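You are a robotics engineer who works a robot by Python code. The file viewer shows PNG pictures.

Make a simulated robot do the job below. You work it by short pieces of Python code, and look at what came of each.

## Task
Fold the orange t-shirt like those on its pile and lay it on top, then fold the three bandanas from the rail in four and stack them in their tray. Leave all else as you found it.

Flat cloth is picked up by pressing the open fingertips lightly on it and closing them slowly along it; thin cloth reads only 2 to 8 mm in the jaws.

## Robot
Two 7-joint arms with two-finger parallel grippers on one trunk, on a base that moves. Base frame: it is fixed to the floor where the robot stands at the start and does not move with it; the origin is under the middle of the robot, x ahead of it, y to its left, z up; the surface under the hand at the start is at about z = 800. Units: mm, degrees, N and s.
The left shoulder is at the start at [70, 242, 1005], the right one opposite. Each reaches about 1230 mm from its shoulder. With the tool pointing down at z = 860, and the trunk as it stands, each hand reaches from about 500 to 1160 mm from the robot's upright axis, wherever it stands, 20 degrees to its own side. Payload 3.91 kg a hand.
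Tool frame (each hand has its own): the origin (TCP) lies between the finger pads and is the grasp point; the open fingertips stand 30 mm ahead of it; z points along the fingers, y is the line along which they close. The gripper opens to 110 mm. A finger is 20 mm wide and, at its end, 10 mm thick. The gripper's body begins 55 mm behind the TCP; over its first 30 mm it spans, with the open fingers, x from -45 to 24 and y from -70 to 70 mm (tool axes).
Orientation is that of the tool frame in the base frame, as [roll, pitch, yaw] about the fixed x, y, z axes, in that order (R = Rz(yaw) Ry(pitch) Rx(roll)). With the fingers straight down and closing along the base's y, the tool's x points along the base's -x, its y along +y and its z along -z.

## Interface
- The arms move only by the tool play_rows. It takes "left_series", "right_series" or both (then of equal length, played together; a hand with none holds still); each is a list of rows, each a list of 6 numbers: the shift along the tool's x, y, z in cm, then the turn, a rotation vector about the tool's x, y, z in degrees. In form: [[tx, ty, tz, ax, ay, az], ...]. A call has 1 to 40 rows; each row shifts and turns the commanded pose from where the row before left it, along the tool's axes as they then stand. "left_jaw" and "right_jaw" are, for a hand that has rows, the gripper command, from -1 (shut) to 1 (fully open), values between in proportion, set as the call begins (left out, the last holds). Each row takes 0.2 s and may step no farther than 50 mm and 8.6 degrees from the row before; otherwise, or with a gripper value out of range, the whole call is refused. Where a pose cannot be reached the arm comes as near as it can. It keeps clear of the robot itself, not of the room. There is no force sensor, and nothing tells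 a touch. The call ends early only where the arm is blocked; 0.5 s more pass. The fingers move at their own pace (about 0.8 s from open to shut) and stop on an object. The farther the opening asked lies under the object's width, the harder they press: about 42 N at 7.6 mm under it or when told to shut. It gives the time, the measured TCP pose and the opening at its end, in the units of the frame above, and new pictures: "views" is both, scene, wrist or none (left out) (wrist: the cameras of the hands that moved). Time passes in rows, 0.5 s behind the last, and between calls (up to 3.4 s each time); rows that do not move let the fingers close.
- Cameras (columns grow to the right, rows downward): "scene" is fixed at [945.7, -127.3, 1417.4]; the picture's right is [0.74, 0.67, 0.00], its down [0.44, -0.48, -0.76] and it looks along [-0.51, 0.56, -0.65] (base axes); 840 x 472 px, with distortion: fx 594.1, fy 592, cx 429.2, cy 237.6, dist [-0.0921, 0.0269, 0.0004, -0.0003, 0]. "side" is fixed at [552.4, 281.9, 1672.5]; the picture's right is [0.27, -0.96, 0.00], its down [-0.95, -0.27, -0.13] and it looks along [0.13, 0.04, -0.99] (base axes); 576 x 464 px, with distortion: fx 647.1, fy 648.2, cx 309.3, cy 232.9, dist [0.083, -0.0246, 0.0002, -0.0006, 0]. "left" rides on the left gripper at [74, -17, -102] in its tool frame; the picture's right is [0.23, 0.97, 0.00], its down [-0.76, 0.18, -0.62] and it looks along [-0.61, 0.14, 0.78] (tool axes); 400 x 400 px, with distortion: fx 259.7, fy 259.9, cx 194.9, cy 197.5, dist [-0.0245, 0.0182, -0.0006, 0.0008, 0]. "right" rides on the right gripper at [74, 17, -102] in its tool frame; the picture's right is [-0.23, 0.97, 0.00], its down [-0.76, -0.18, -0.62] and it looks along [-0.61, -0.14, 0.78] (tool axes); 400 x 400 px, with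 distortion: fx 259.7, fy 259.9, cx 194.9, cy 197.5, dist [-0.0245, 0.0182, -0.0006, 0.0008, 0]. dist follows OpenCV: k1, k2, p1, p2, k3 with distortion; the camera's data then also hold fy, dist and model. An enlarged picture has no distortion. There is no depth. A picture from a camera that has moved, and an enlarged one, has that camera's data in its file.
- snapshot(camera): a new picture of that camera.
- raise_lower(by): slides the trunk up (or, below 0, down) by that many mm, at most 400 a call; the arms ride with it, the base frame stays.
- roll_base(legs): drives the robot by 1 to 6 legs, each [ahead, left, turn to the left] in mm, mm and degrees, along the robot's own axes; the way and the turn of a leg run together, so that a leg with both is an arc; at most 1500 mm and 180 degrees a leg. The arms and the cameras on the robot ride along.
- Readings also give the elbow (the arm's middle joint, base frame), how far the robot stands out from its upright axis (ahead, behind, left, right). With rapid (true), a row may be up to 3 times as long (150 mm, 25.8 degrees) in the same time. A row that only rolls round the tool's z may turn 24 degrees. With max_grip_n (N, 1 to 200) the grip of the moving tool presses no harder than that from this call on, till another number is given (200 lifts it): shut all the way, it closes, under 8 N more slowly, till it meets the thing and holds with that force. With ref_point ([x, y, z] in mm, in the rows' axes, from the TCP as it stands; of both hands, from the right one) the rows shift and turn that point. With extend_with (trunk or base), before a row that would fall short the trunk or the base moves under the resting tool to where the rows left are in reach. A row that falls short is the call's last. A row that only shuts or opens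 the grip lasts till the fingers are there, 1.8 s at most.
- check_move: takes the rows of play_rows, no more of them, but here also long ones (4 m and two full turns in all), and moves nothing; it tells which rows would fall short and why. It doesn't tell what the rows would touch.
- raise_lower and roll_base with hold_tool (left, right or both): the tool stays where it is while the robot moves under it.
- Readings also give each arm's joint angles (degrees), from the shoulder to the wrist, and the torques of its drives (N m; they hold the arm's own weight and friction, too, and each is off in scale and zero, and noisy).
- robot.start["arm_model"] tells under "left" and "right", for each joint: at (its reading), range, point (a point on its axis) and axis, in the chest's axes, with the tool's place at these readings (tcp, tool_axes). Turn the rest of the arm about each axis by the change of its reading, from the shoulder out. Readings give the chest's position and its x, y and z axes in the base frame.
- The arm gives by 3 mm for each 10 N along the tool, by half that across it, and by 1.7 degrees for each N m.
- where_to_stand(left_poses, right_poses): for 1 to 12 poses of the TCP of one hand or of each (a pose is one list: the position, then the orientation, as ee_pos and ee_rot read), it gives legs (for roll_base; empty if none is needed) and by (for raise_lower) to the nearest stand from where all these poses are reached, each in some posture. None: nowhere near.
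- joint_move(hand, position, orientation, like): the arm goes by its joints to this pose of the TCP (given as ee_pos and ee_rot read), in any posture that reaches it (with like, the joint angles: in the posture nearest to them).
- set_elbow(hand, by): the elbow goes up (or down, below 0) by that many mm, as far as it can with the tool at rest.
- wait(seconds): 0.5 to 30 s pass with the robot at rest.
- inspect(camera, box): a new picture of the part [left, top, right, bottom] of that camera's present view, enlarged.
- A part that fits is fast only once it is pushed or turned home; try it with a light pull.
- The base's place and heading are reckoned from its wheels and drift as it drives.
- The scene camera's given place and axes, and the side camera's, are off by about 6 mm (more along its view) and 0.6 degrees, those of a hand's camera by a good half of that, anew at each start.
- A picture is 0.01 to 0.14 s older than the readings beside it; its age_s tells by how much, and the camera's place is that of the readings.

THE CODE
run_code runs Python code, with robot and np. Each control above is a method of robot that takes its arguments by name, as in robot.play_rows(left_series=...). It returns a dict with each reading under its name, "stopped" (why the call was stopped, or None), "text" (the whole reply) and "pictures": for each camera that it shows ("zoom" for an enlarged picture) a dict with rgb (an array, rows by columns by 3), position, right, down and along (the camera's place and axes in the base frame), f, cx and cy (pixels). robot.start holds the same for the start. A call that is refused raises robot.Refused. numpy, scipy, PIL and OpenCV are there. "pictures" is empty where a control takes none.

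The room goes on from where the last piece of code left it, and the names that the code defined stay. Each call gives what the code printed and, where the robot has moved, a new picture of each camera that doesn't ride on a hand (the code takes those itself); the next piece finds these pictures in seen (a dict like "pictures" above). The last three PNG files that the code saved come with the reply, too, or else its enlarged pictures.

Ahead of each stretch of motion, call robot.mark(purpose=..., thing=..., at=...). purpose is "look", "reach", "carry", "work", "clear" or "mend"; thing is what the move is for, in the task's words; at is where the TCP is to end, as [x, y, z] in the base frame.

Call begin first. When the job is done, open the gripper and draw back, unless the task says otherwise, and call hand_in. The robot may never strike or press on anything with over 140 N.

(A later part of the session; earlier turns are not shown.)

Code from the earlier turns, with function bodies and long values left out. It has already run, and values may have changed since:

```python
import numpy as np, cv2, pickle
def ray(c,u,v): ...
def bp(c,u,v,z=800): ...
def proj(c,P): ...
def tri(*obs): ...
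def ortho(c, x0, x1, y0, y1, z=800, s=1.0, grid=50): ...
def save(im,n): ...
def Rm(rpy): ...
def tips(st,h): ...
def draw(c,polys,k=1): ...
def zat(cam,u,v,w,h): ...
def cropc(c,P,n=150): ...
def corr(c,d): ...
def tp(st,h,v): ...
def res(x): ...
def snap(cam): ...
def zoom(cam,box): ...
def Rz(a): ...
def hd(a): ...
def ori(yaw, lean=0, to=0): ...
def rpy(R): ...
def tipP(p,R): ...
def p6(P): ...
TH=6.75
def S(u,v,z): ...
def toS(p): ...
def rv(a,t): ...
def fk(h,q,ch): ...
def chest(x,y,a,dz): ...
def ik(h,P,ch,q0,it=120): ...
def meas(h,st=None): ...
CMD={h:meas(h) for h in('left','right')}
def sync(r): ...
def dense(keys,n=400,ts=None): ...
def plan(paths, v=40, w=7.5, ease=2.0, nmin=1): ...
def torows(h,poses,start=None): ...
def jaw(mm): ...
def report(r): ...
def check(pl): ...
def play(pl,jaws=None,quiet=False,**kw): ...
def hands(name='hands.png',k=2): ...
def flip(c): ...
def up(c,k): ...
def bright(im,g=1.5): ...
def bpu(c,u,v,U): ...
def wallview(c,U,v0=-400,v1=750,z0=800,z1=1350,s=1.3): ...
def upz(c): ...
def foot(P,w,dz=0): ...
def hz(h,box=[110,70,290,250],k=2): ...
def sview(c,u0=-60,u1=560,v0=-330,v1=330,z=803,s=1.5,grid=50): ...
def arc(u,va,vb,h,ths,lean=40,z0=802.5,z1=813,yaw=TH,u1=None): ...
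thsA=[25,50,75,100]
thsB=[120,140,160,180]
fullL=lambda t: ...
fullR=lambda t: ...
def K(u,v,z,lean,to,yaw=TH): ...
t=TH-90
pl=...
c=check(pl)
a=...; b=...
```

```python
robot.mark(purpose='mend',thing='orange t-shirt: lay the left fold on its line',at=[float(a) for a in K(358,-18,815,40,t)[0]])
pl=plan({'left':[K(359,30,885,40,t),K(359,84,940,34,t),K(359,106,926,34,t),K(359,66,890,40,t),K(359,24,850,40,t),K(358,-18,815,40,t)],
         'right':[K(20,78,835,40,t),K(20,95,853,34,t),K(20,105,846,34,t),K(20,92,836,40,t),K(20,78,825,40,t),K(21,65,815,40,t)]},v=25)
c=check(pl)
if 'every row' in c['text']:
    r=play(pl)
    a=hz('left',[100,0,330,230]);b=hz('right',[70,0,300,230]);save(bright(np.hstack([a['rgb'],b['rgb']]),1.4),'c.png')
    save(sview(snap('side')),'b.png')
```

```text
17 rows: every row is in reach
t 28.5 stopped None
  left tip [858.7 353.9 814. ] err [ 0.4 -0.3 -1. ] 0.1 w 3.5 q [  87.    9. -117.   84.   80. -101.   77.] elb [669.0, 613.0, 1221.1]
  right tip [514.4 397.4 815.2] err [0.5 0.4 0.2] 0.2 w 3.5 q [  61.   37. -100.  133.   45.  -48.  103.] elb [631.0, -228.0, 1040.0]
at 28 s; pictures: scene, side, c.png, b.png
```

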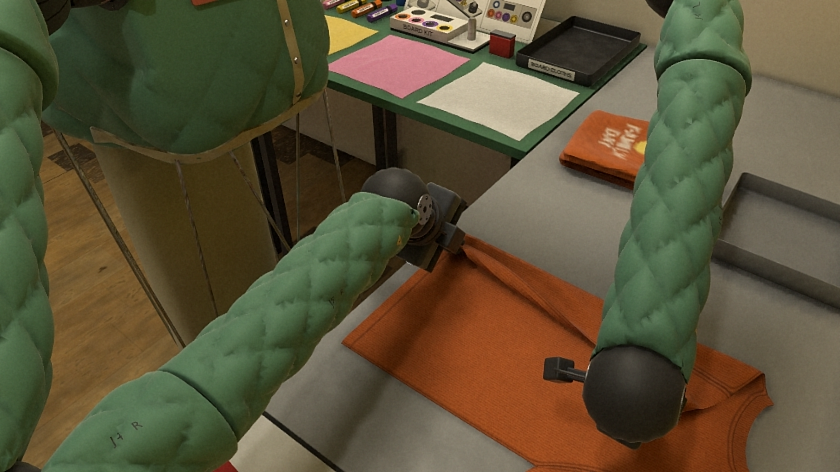

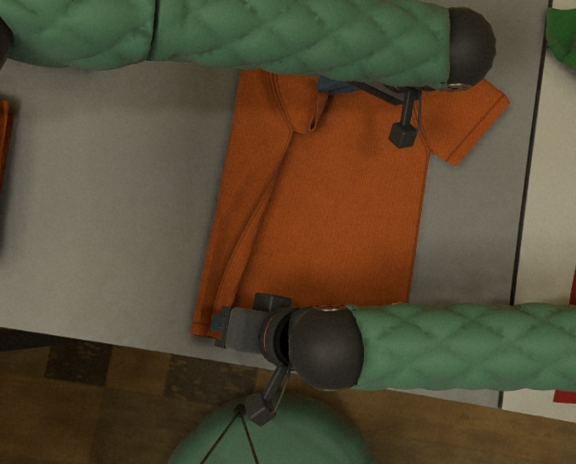

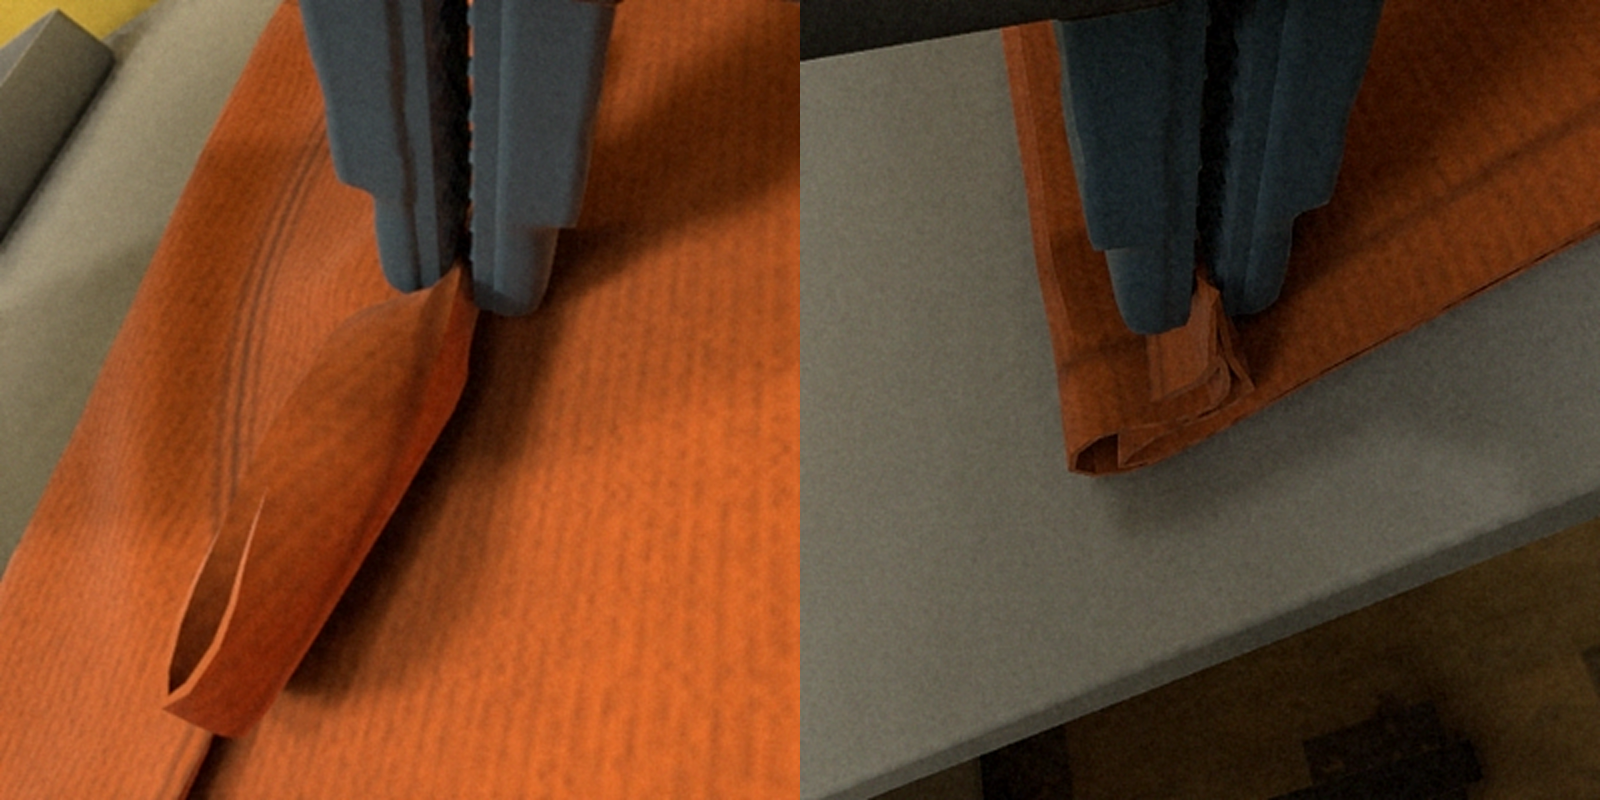

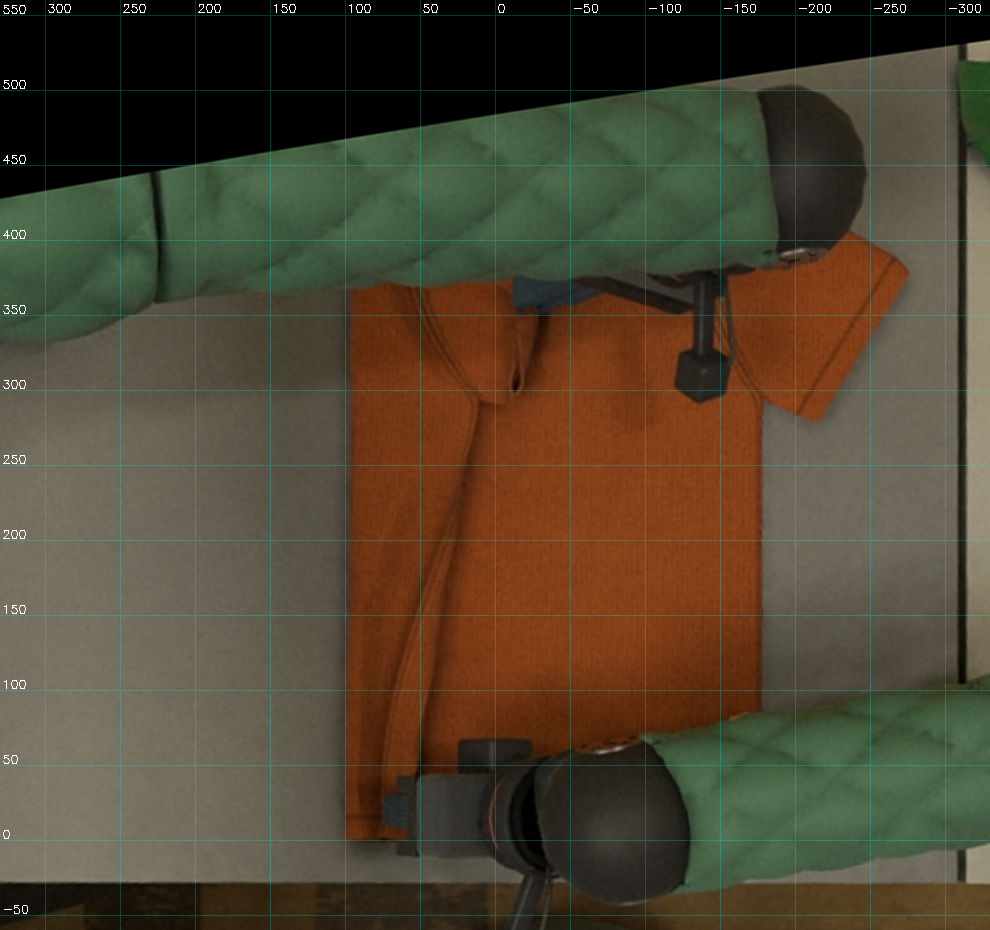

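```python
robot.mark(purpose='clear',thing='orange t-shirt: left side',at=[float(a) for a in K(340,-95,880,25,t)[0]])
pl=plan({'left':[K(358,-16,823,40,t),K(358,-50,824,40,t),K(358,-80,832,38,t),K(340,-95,880,25,t)],
         'right':[K(21,67,823,40,t),K(21,35,823,40,t),K(21,5,830,38,t),K(35,-60,880,25,t)]},v=22)
c=check(pl)
if 'every row' in c['text']:
    r=play(pl,{'left':22,'right':22})
    hands('c.png')
    save(sview(snap('side')),'b.png')
```

```text
10 rows: every row is in reach
t 30.7 stopped None
  left tip [850.1 274.7 878.9] err [ 0.7 -0.8 -1.1] 0.1 w 22.2 q [  89.   10. -108.   89.   84.  -96.   79.] elb [668.0, 623.0, 1240.0]
  right tip [543.3 274.  879.7] err [ 0.9 -0.4 -0.3] 0.1 w 22.2 q [  75.   47. -102.  141.   62.  -59.   98.] elb [624.0, -306.0, 1153.0]
at 31 s; pictures: scene, side, c.png, b.png
```

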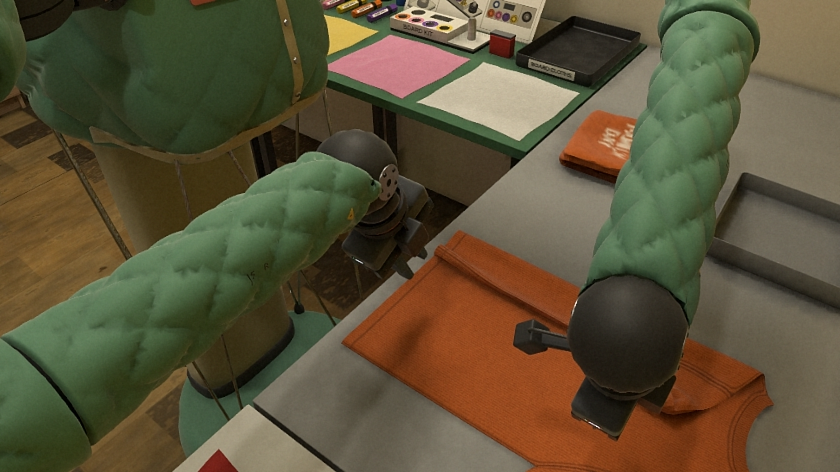

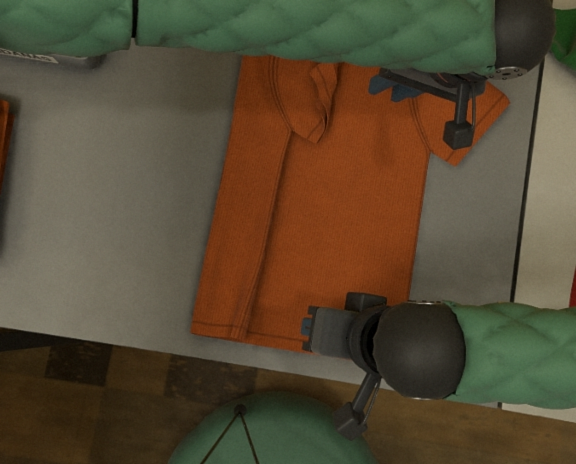

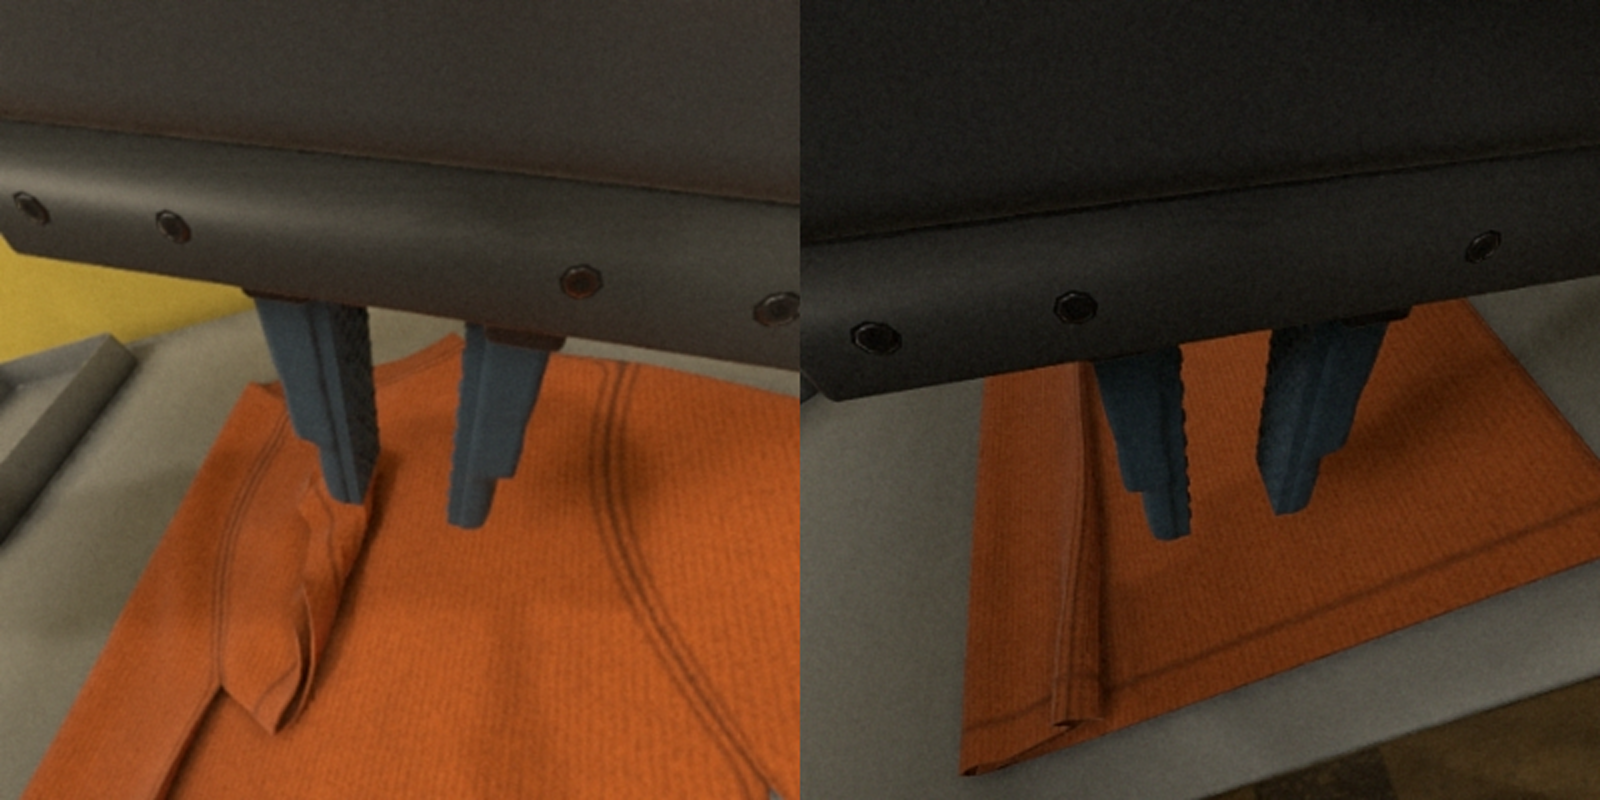

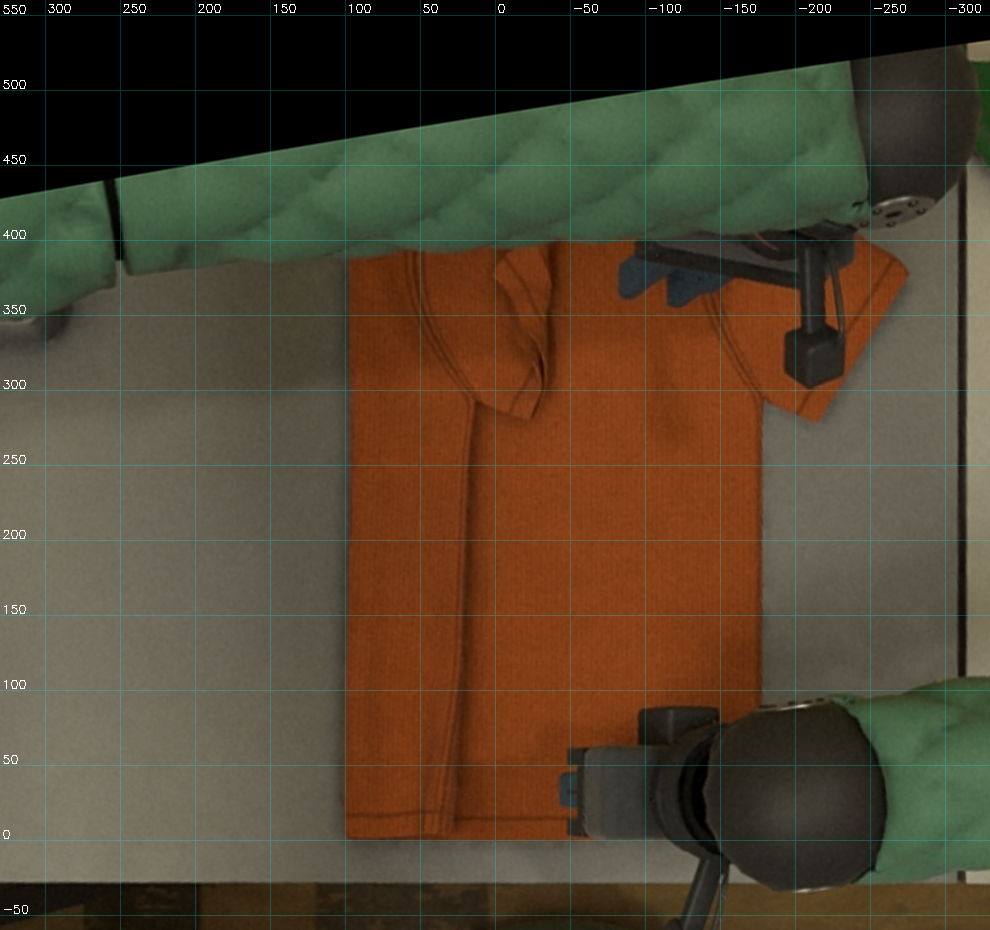

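```python
OPEN=38
gR=(358,-239);gL=(21,-153)
pl=plan({'left':[K(230,-10,900,5,t),K(70,-90,885,0,t),K(*gL,828,0,t)],
         'right':[K(110,-240,900,10,t),K(300,-260,885,0,t),K(*gR,828,0,t)]})
c=check(pl)
if 'every row' in c['text']:
    robot.mark(purpose='reach',thing='orange t-shirt: right cuff and right hem corner',at=[float(a) for a in S(*gR,830.5)])
    r=play(pl,{'left':OPEN,'right':OPEN})
    a=hz('left');b=hz('right')
    save(np.hstack([draw(a,foot(tipP(S(*gL,803),ori(TH)),OPEN)),draw(b,foot(tipP(S(*gR,803),ori(TH)),OPEN))]),'a.png')
    save(sview(snap('side')),'b.png')
```

```text
15 rows: every row is in reach
t 34.6 stopped None
  left tip [539.6 179.9 826.8] err [ 0.2 -0.6 -1.2] 0.2 w 38.2 q [  78.   14. -107.  126.   68.  -82.  114.] elb [644.0, 659.0, 1142.0]
  right tip [885.5 134.7 827.4] err [ 1.3 -0.  -0.6] 0.2 w 38.2 q [  84.   44. -105.  102.   81.  -72.   60.] elb [651.0, -284.0, 1211.0]
at 35 s; pictures: scene, side, a.png, b.png
```

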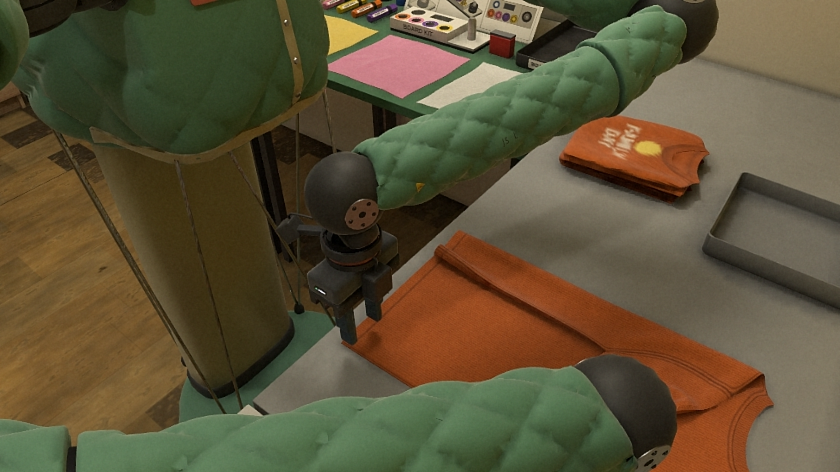

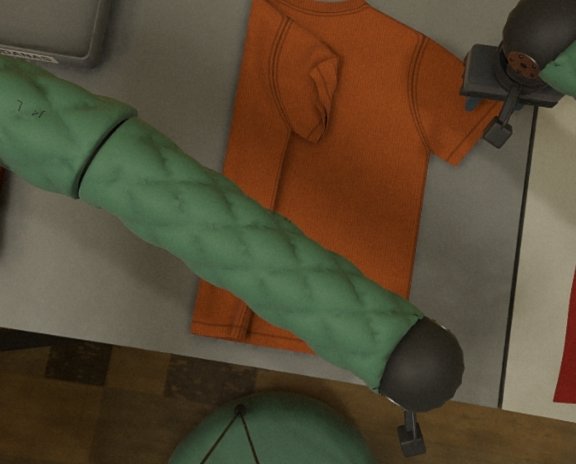

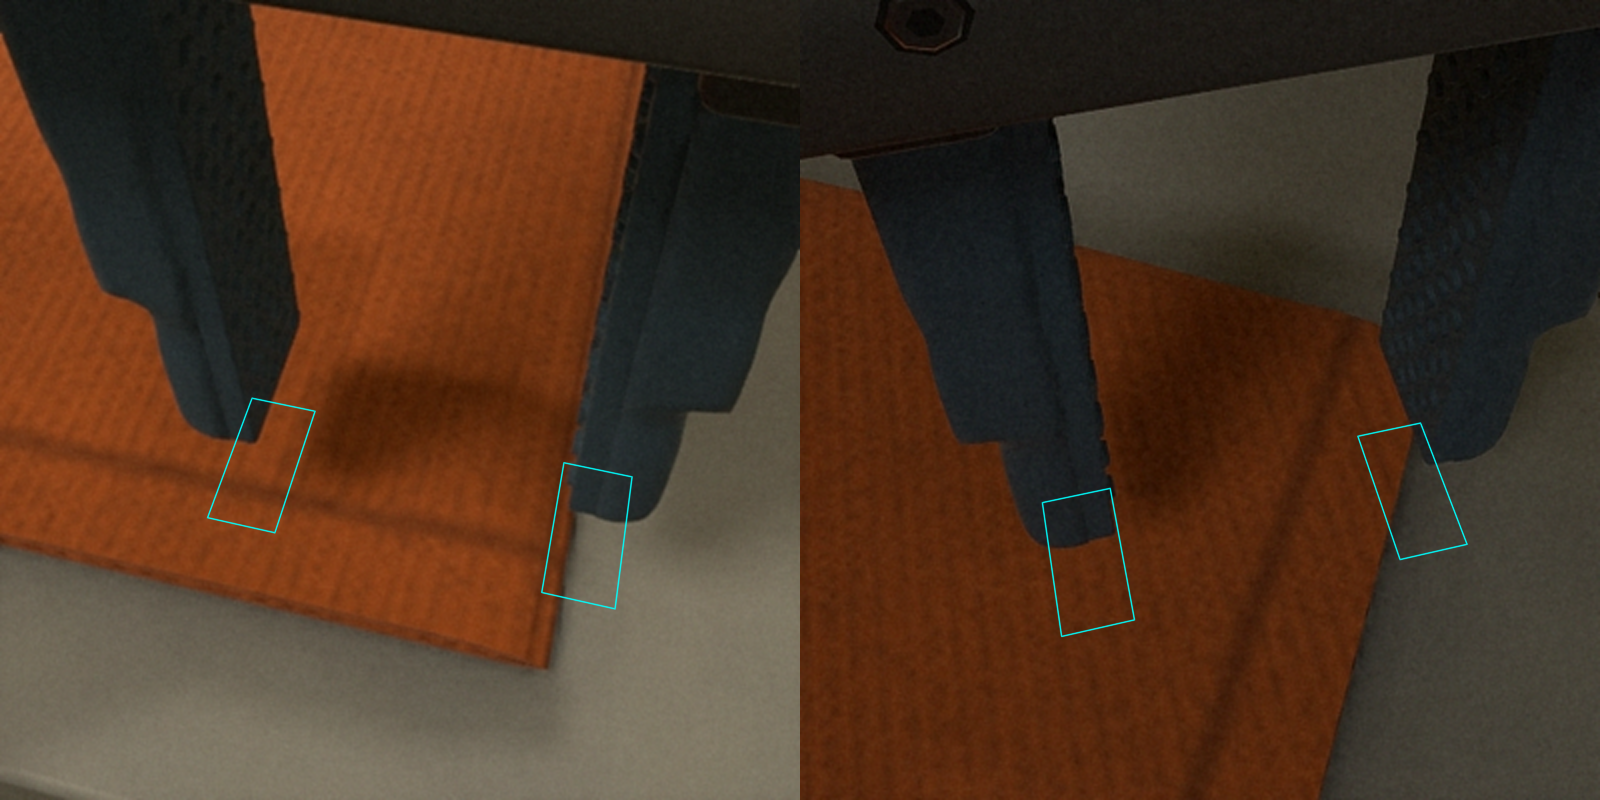

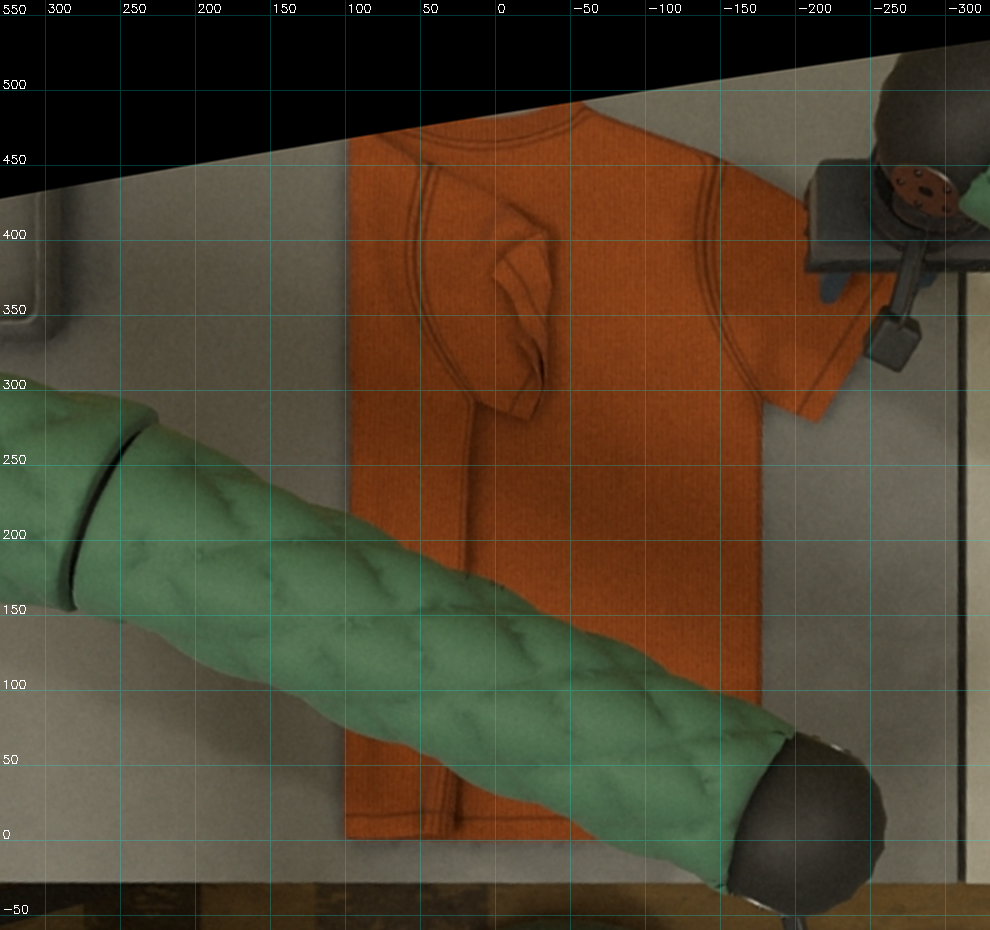

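```python
DV=2.0
def K(u,v,z,lean=0,to=0,yaw=TH): return tipP(S(u,v+DV,z),ori(yaw,lean,to))
gL=(21,-151);gR=(360,-237)
r=play(plan({'left':[K(*gL,800.7)],'right':[K(*gR,800.7)]},v=10,ease=1.5))
pl=plan({'left':[K(gL[0],gL[1]+16,800.7)],'right':[K(gR[0],gR[1]+16,800.7)]},v=5.5,ease=0.01)
for h in pl: pl[h]+= [pl[h][-1]]
r=play(pl,{'left':0,'right':0},max_grip_n=7.5)
r=play({h:[CMD[h]] for h in('left','right')},{'left':0,'right':0},max_grip_n=25)
a=hz('left');b=hz('right');save(bright(np.hstack([a['rgb'],b['rgb']]),1.4),'a.png')
save(sview(snap('side')),'b.png')
```

```text
t 36.1 stopped None
  left tip [539.3 183.7 802.1] err [ 0.3 -0.8  1.4] 0.2 w 38.2 q [  76.   15. -108.  124.   66.  -81.  114.] elb [638.0, 662.0, 1126.0]
  right tip [886.5 137.9 802.7] err [ 0.7 -0.9  2. ] 0.2 w 38.2 q [  82.   43. -105.  100.   80.  -71.   60.] elb [654.0, -277.0, 1197.0]
t 38.5 stopped None
  left tip [537.3 200.  802.1] err [ 0.2 -0.4  1.4] 0.2 w 5.1 q [  76.   17. -109.  126.   65.  -80.  113.] elb [633.0, 679.0, 1128.0]
  right tip [885.2 154.6 802.8] err [ 1.3 -0.1  2.1] 0.1 w 3.5 q [  82.   42. -105.  100.   80.  -71.   61.] elb [661.0, -265.0, 1198.0]
t 39.0 stopped None
  left tip [537.2 199.9 802.1] err [ 0.1 -0.6  1.4] 0.4 w 3.5 q [  76.   16. -109.  126.   65.  -80.  113.] elb [633.0, 678.0, 1128.0]
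  right tip [885.3 154.4 802.8] err [ 1.5 -0.4  2.1] 0.2 w 3.1 q [  82.   42. -105.  100.   80.  -71.   61.] elb [661.0, -265.0, 1198.0]
at 39 s; pictures: scene, side, a.png, b.png
```

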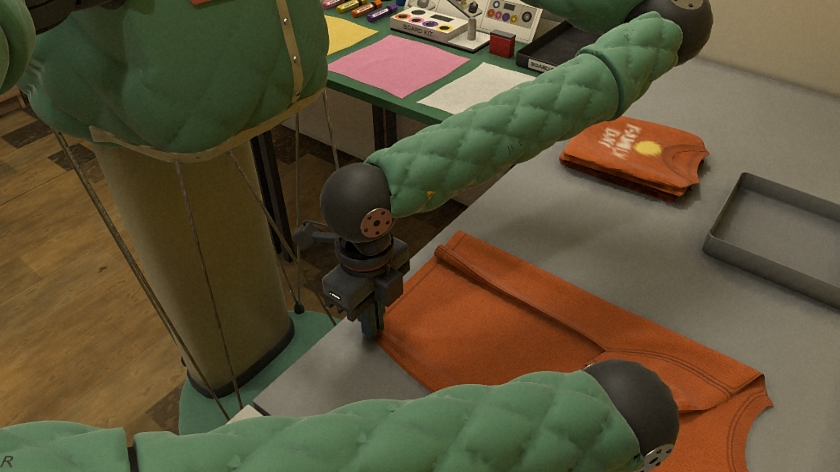

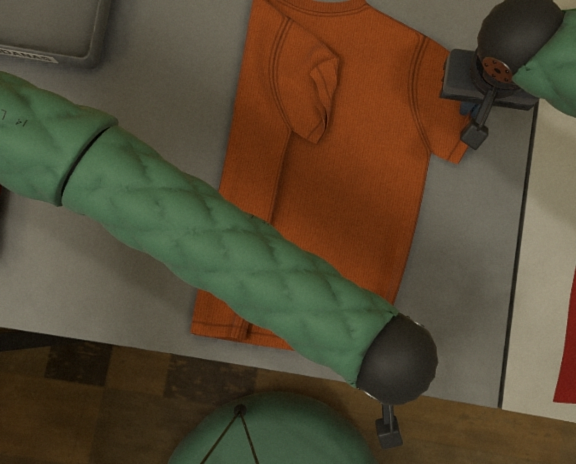

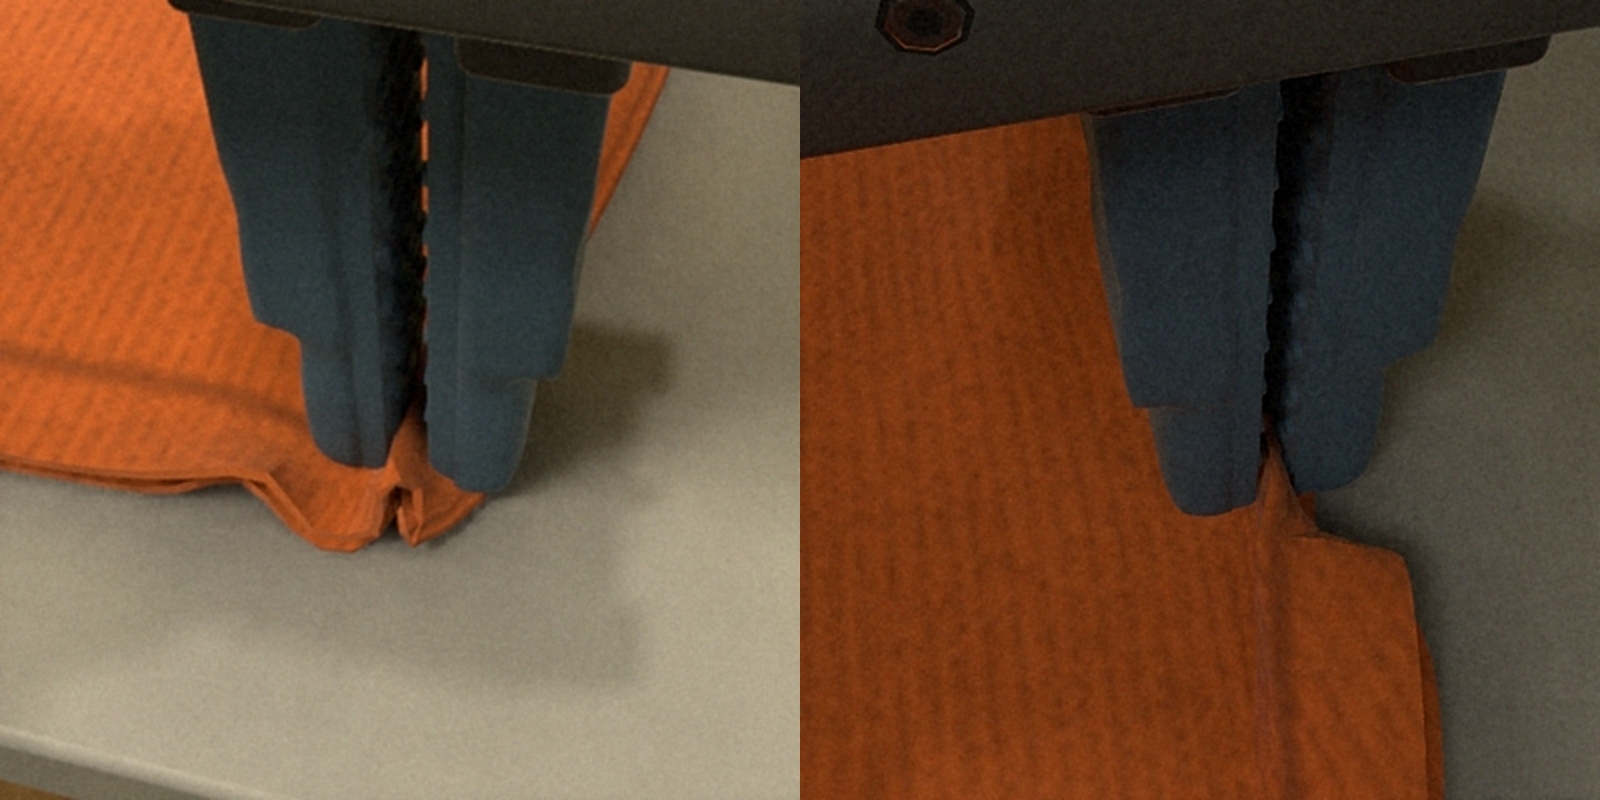

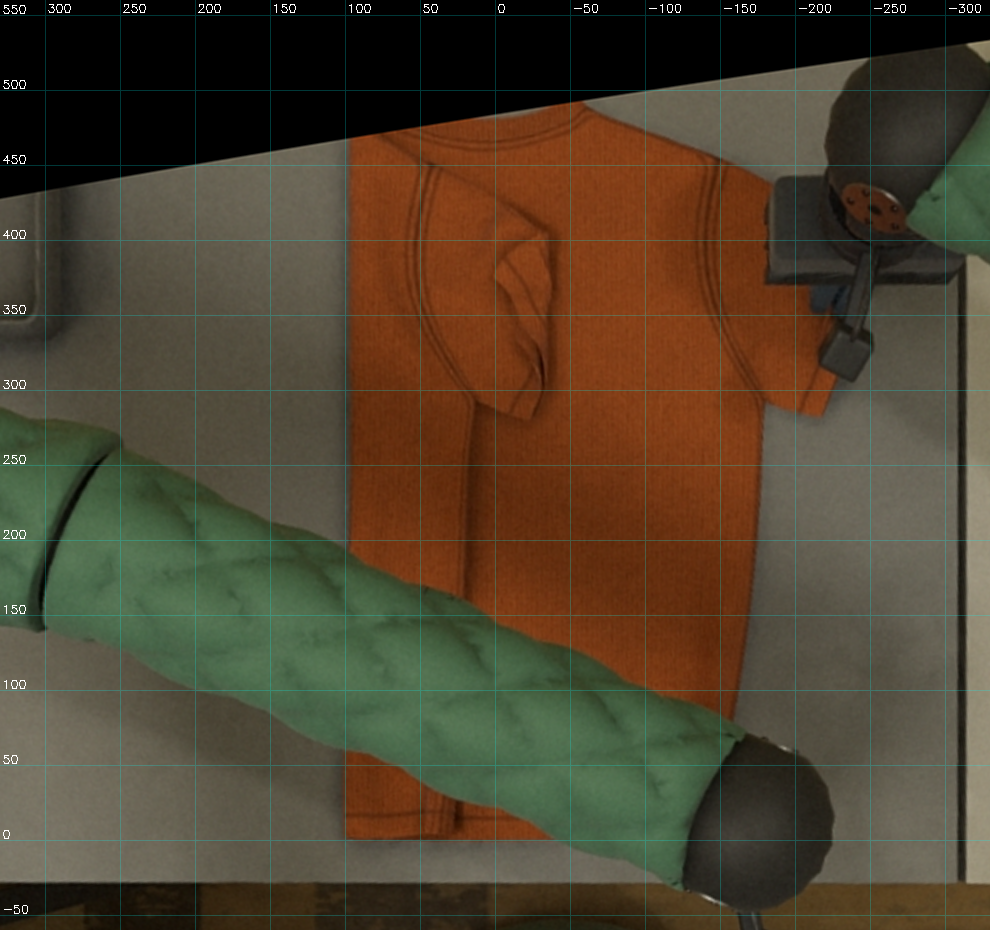

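```python
t=TH+90
pl=plan({'right':[K(360,-206,846,8,t),K(361,-160,897,20,t),K(361,-101,928,32,t),K(361,-62,894,40,t),K(361,-20,856,40,t),K(360,19,823,40,t)],
         'left':[K(21,-131,820,8,t),K(20,-118,837,20,t),K(20,-97,849,32,t),K(20,-84,838,40,t),K(20,-70,826,40,t),K(21,-56,815,40,t)]},v=27)
c=check(pl)
if 'every row' in c['text']:
    robot.mark(purpose='work',thing='orange t-shirt: fold the right side in',at=[float(a) for a in pl['right'][-1][0]])
    r=play(pl)
    a=hz('left',[100,0,330,230]);b=hz('right',[70,0,300,230]);save(bright(np.hstack([a['rgb'],b['rgb']]),1.4),'c.png')
    save(sview(snap('side')),'b.png')
```

```text
16 rows: every row is in reach
t 43.5 stopped None
  left tip [527.8 278.3 814.5] err [-0.  -0.5 -0.5] 0.3 w 3.9 q [  66.   46. -105.  136.   48.  -41.   98.] elb [455.0, 902.0, 1091.0]
  right tip [856.3 392.5 823.9] err [ 0.6 -0.6  0.9] 0.2 w 3.1 q [  88.    2. -117.   78.   84. -102.   78.] elb [737.0, 92.0, 1227.0]
at 43 s; pictures: scene, side, c.png, b.png
```

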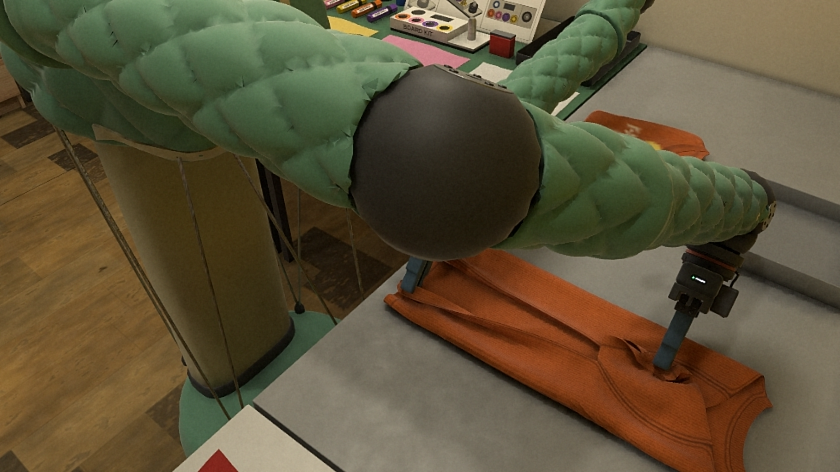

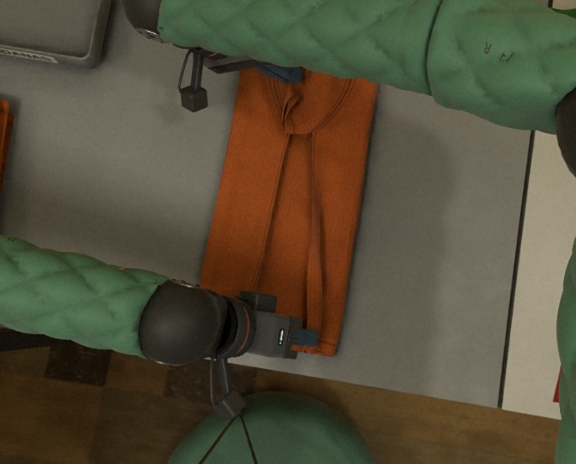

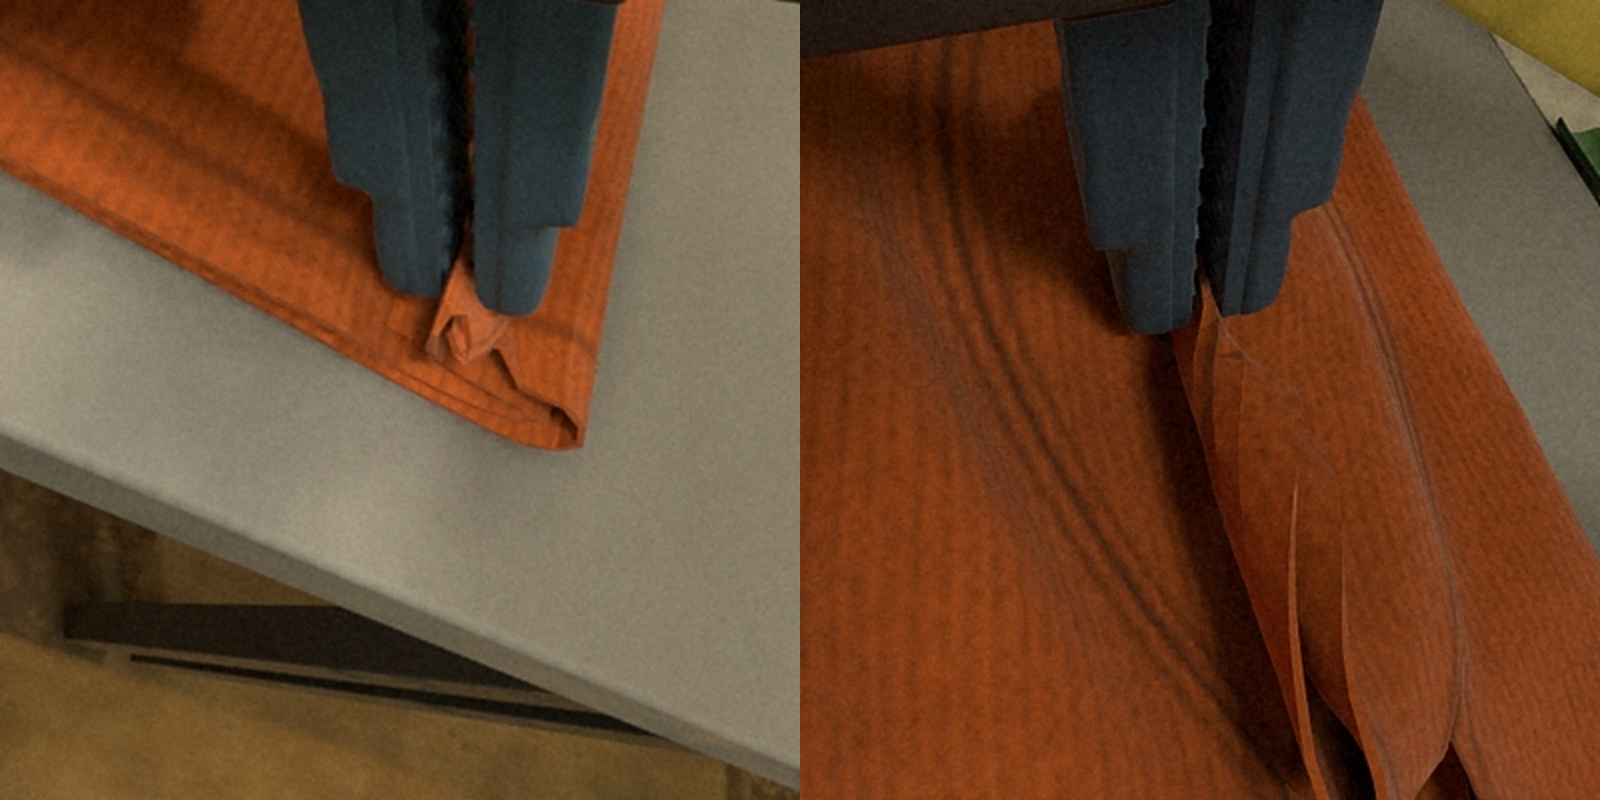

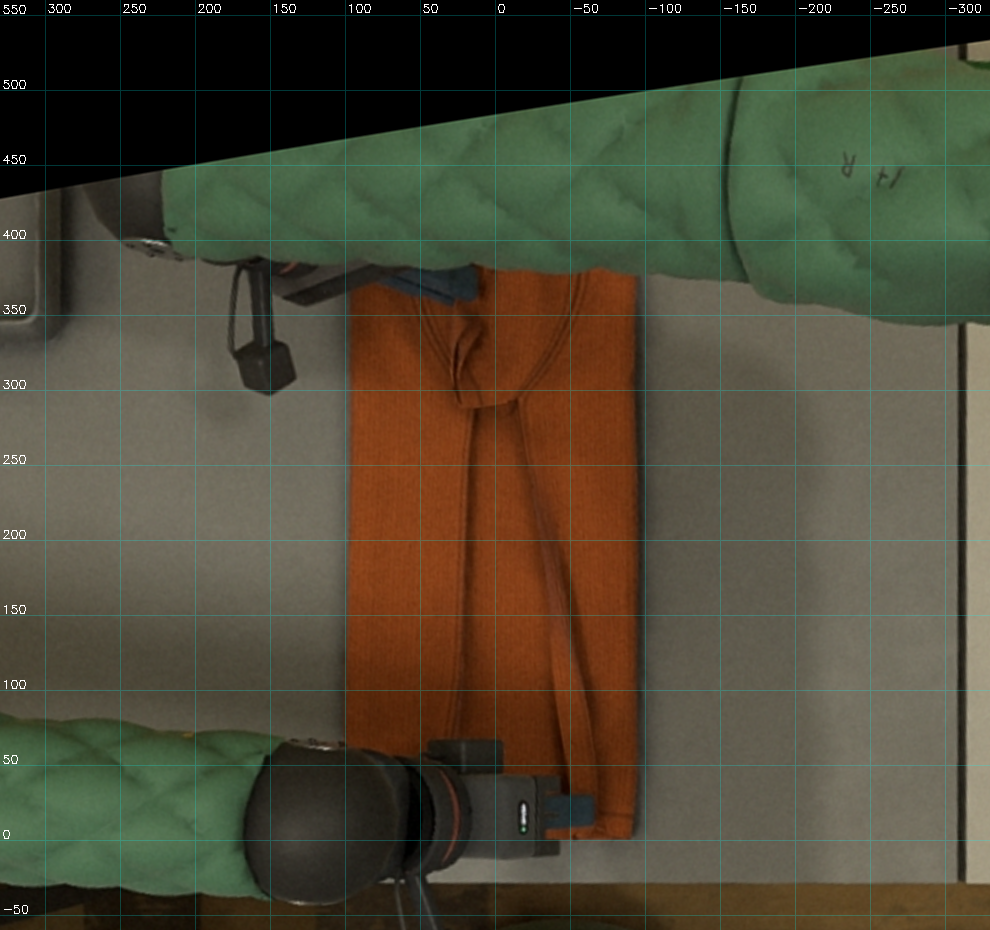

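```python
robot.mark(purpose='clear',thing='orange t-shirt: right side',at=[float(a) for a in K(360,60,890,20,t)[0]])
pl=plan({'right':[K(360,17,830,40,t),K(360,45,829,40,t),K(360,72,836,38,t),K(362,60,890,20,t)],
         'left':[K(21,-58,823,40,t),K(21,-28,822,40,t),K(21,0,833,38,t),K(45,75,890,20,t)]},v=22)
c=check(pl)
if 'every row' in c['text']:
    r=play(pl,{'left':22,'right':22})
    hands('c.png')
    save(sview(snap('side')),'b.png')
    save(zoom('scene',[370,210,800,472])['rgb'],'a.png')
```

```text
10 rows: every row is in reach
t 46.0 stopped None
  left tip [536.3 411.4 889.1] err [-0.  -0.1 -0.9] 0.2 w 21.8 q [  84.   56. -109.  142.   68.  -58.   89.] elb [418.0, 959.0, 1217.0]
  right tip [854.2 434.1 890.6] err [1.3 0.1 0.6] 0.1 w 22.2 q [  90.    9. -107.   85.   86.  -92.   77.] elb [743.0, 35.0, 1253.0]
at 46 s; pictures: scene, side, c.png, b.png, a.png
```

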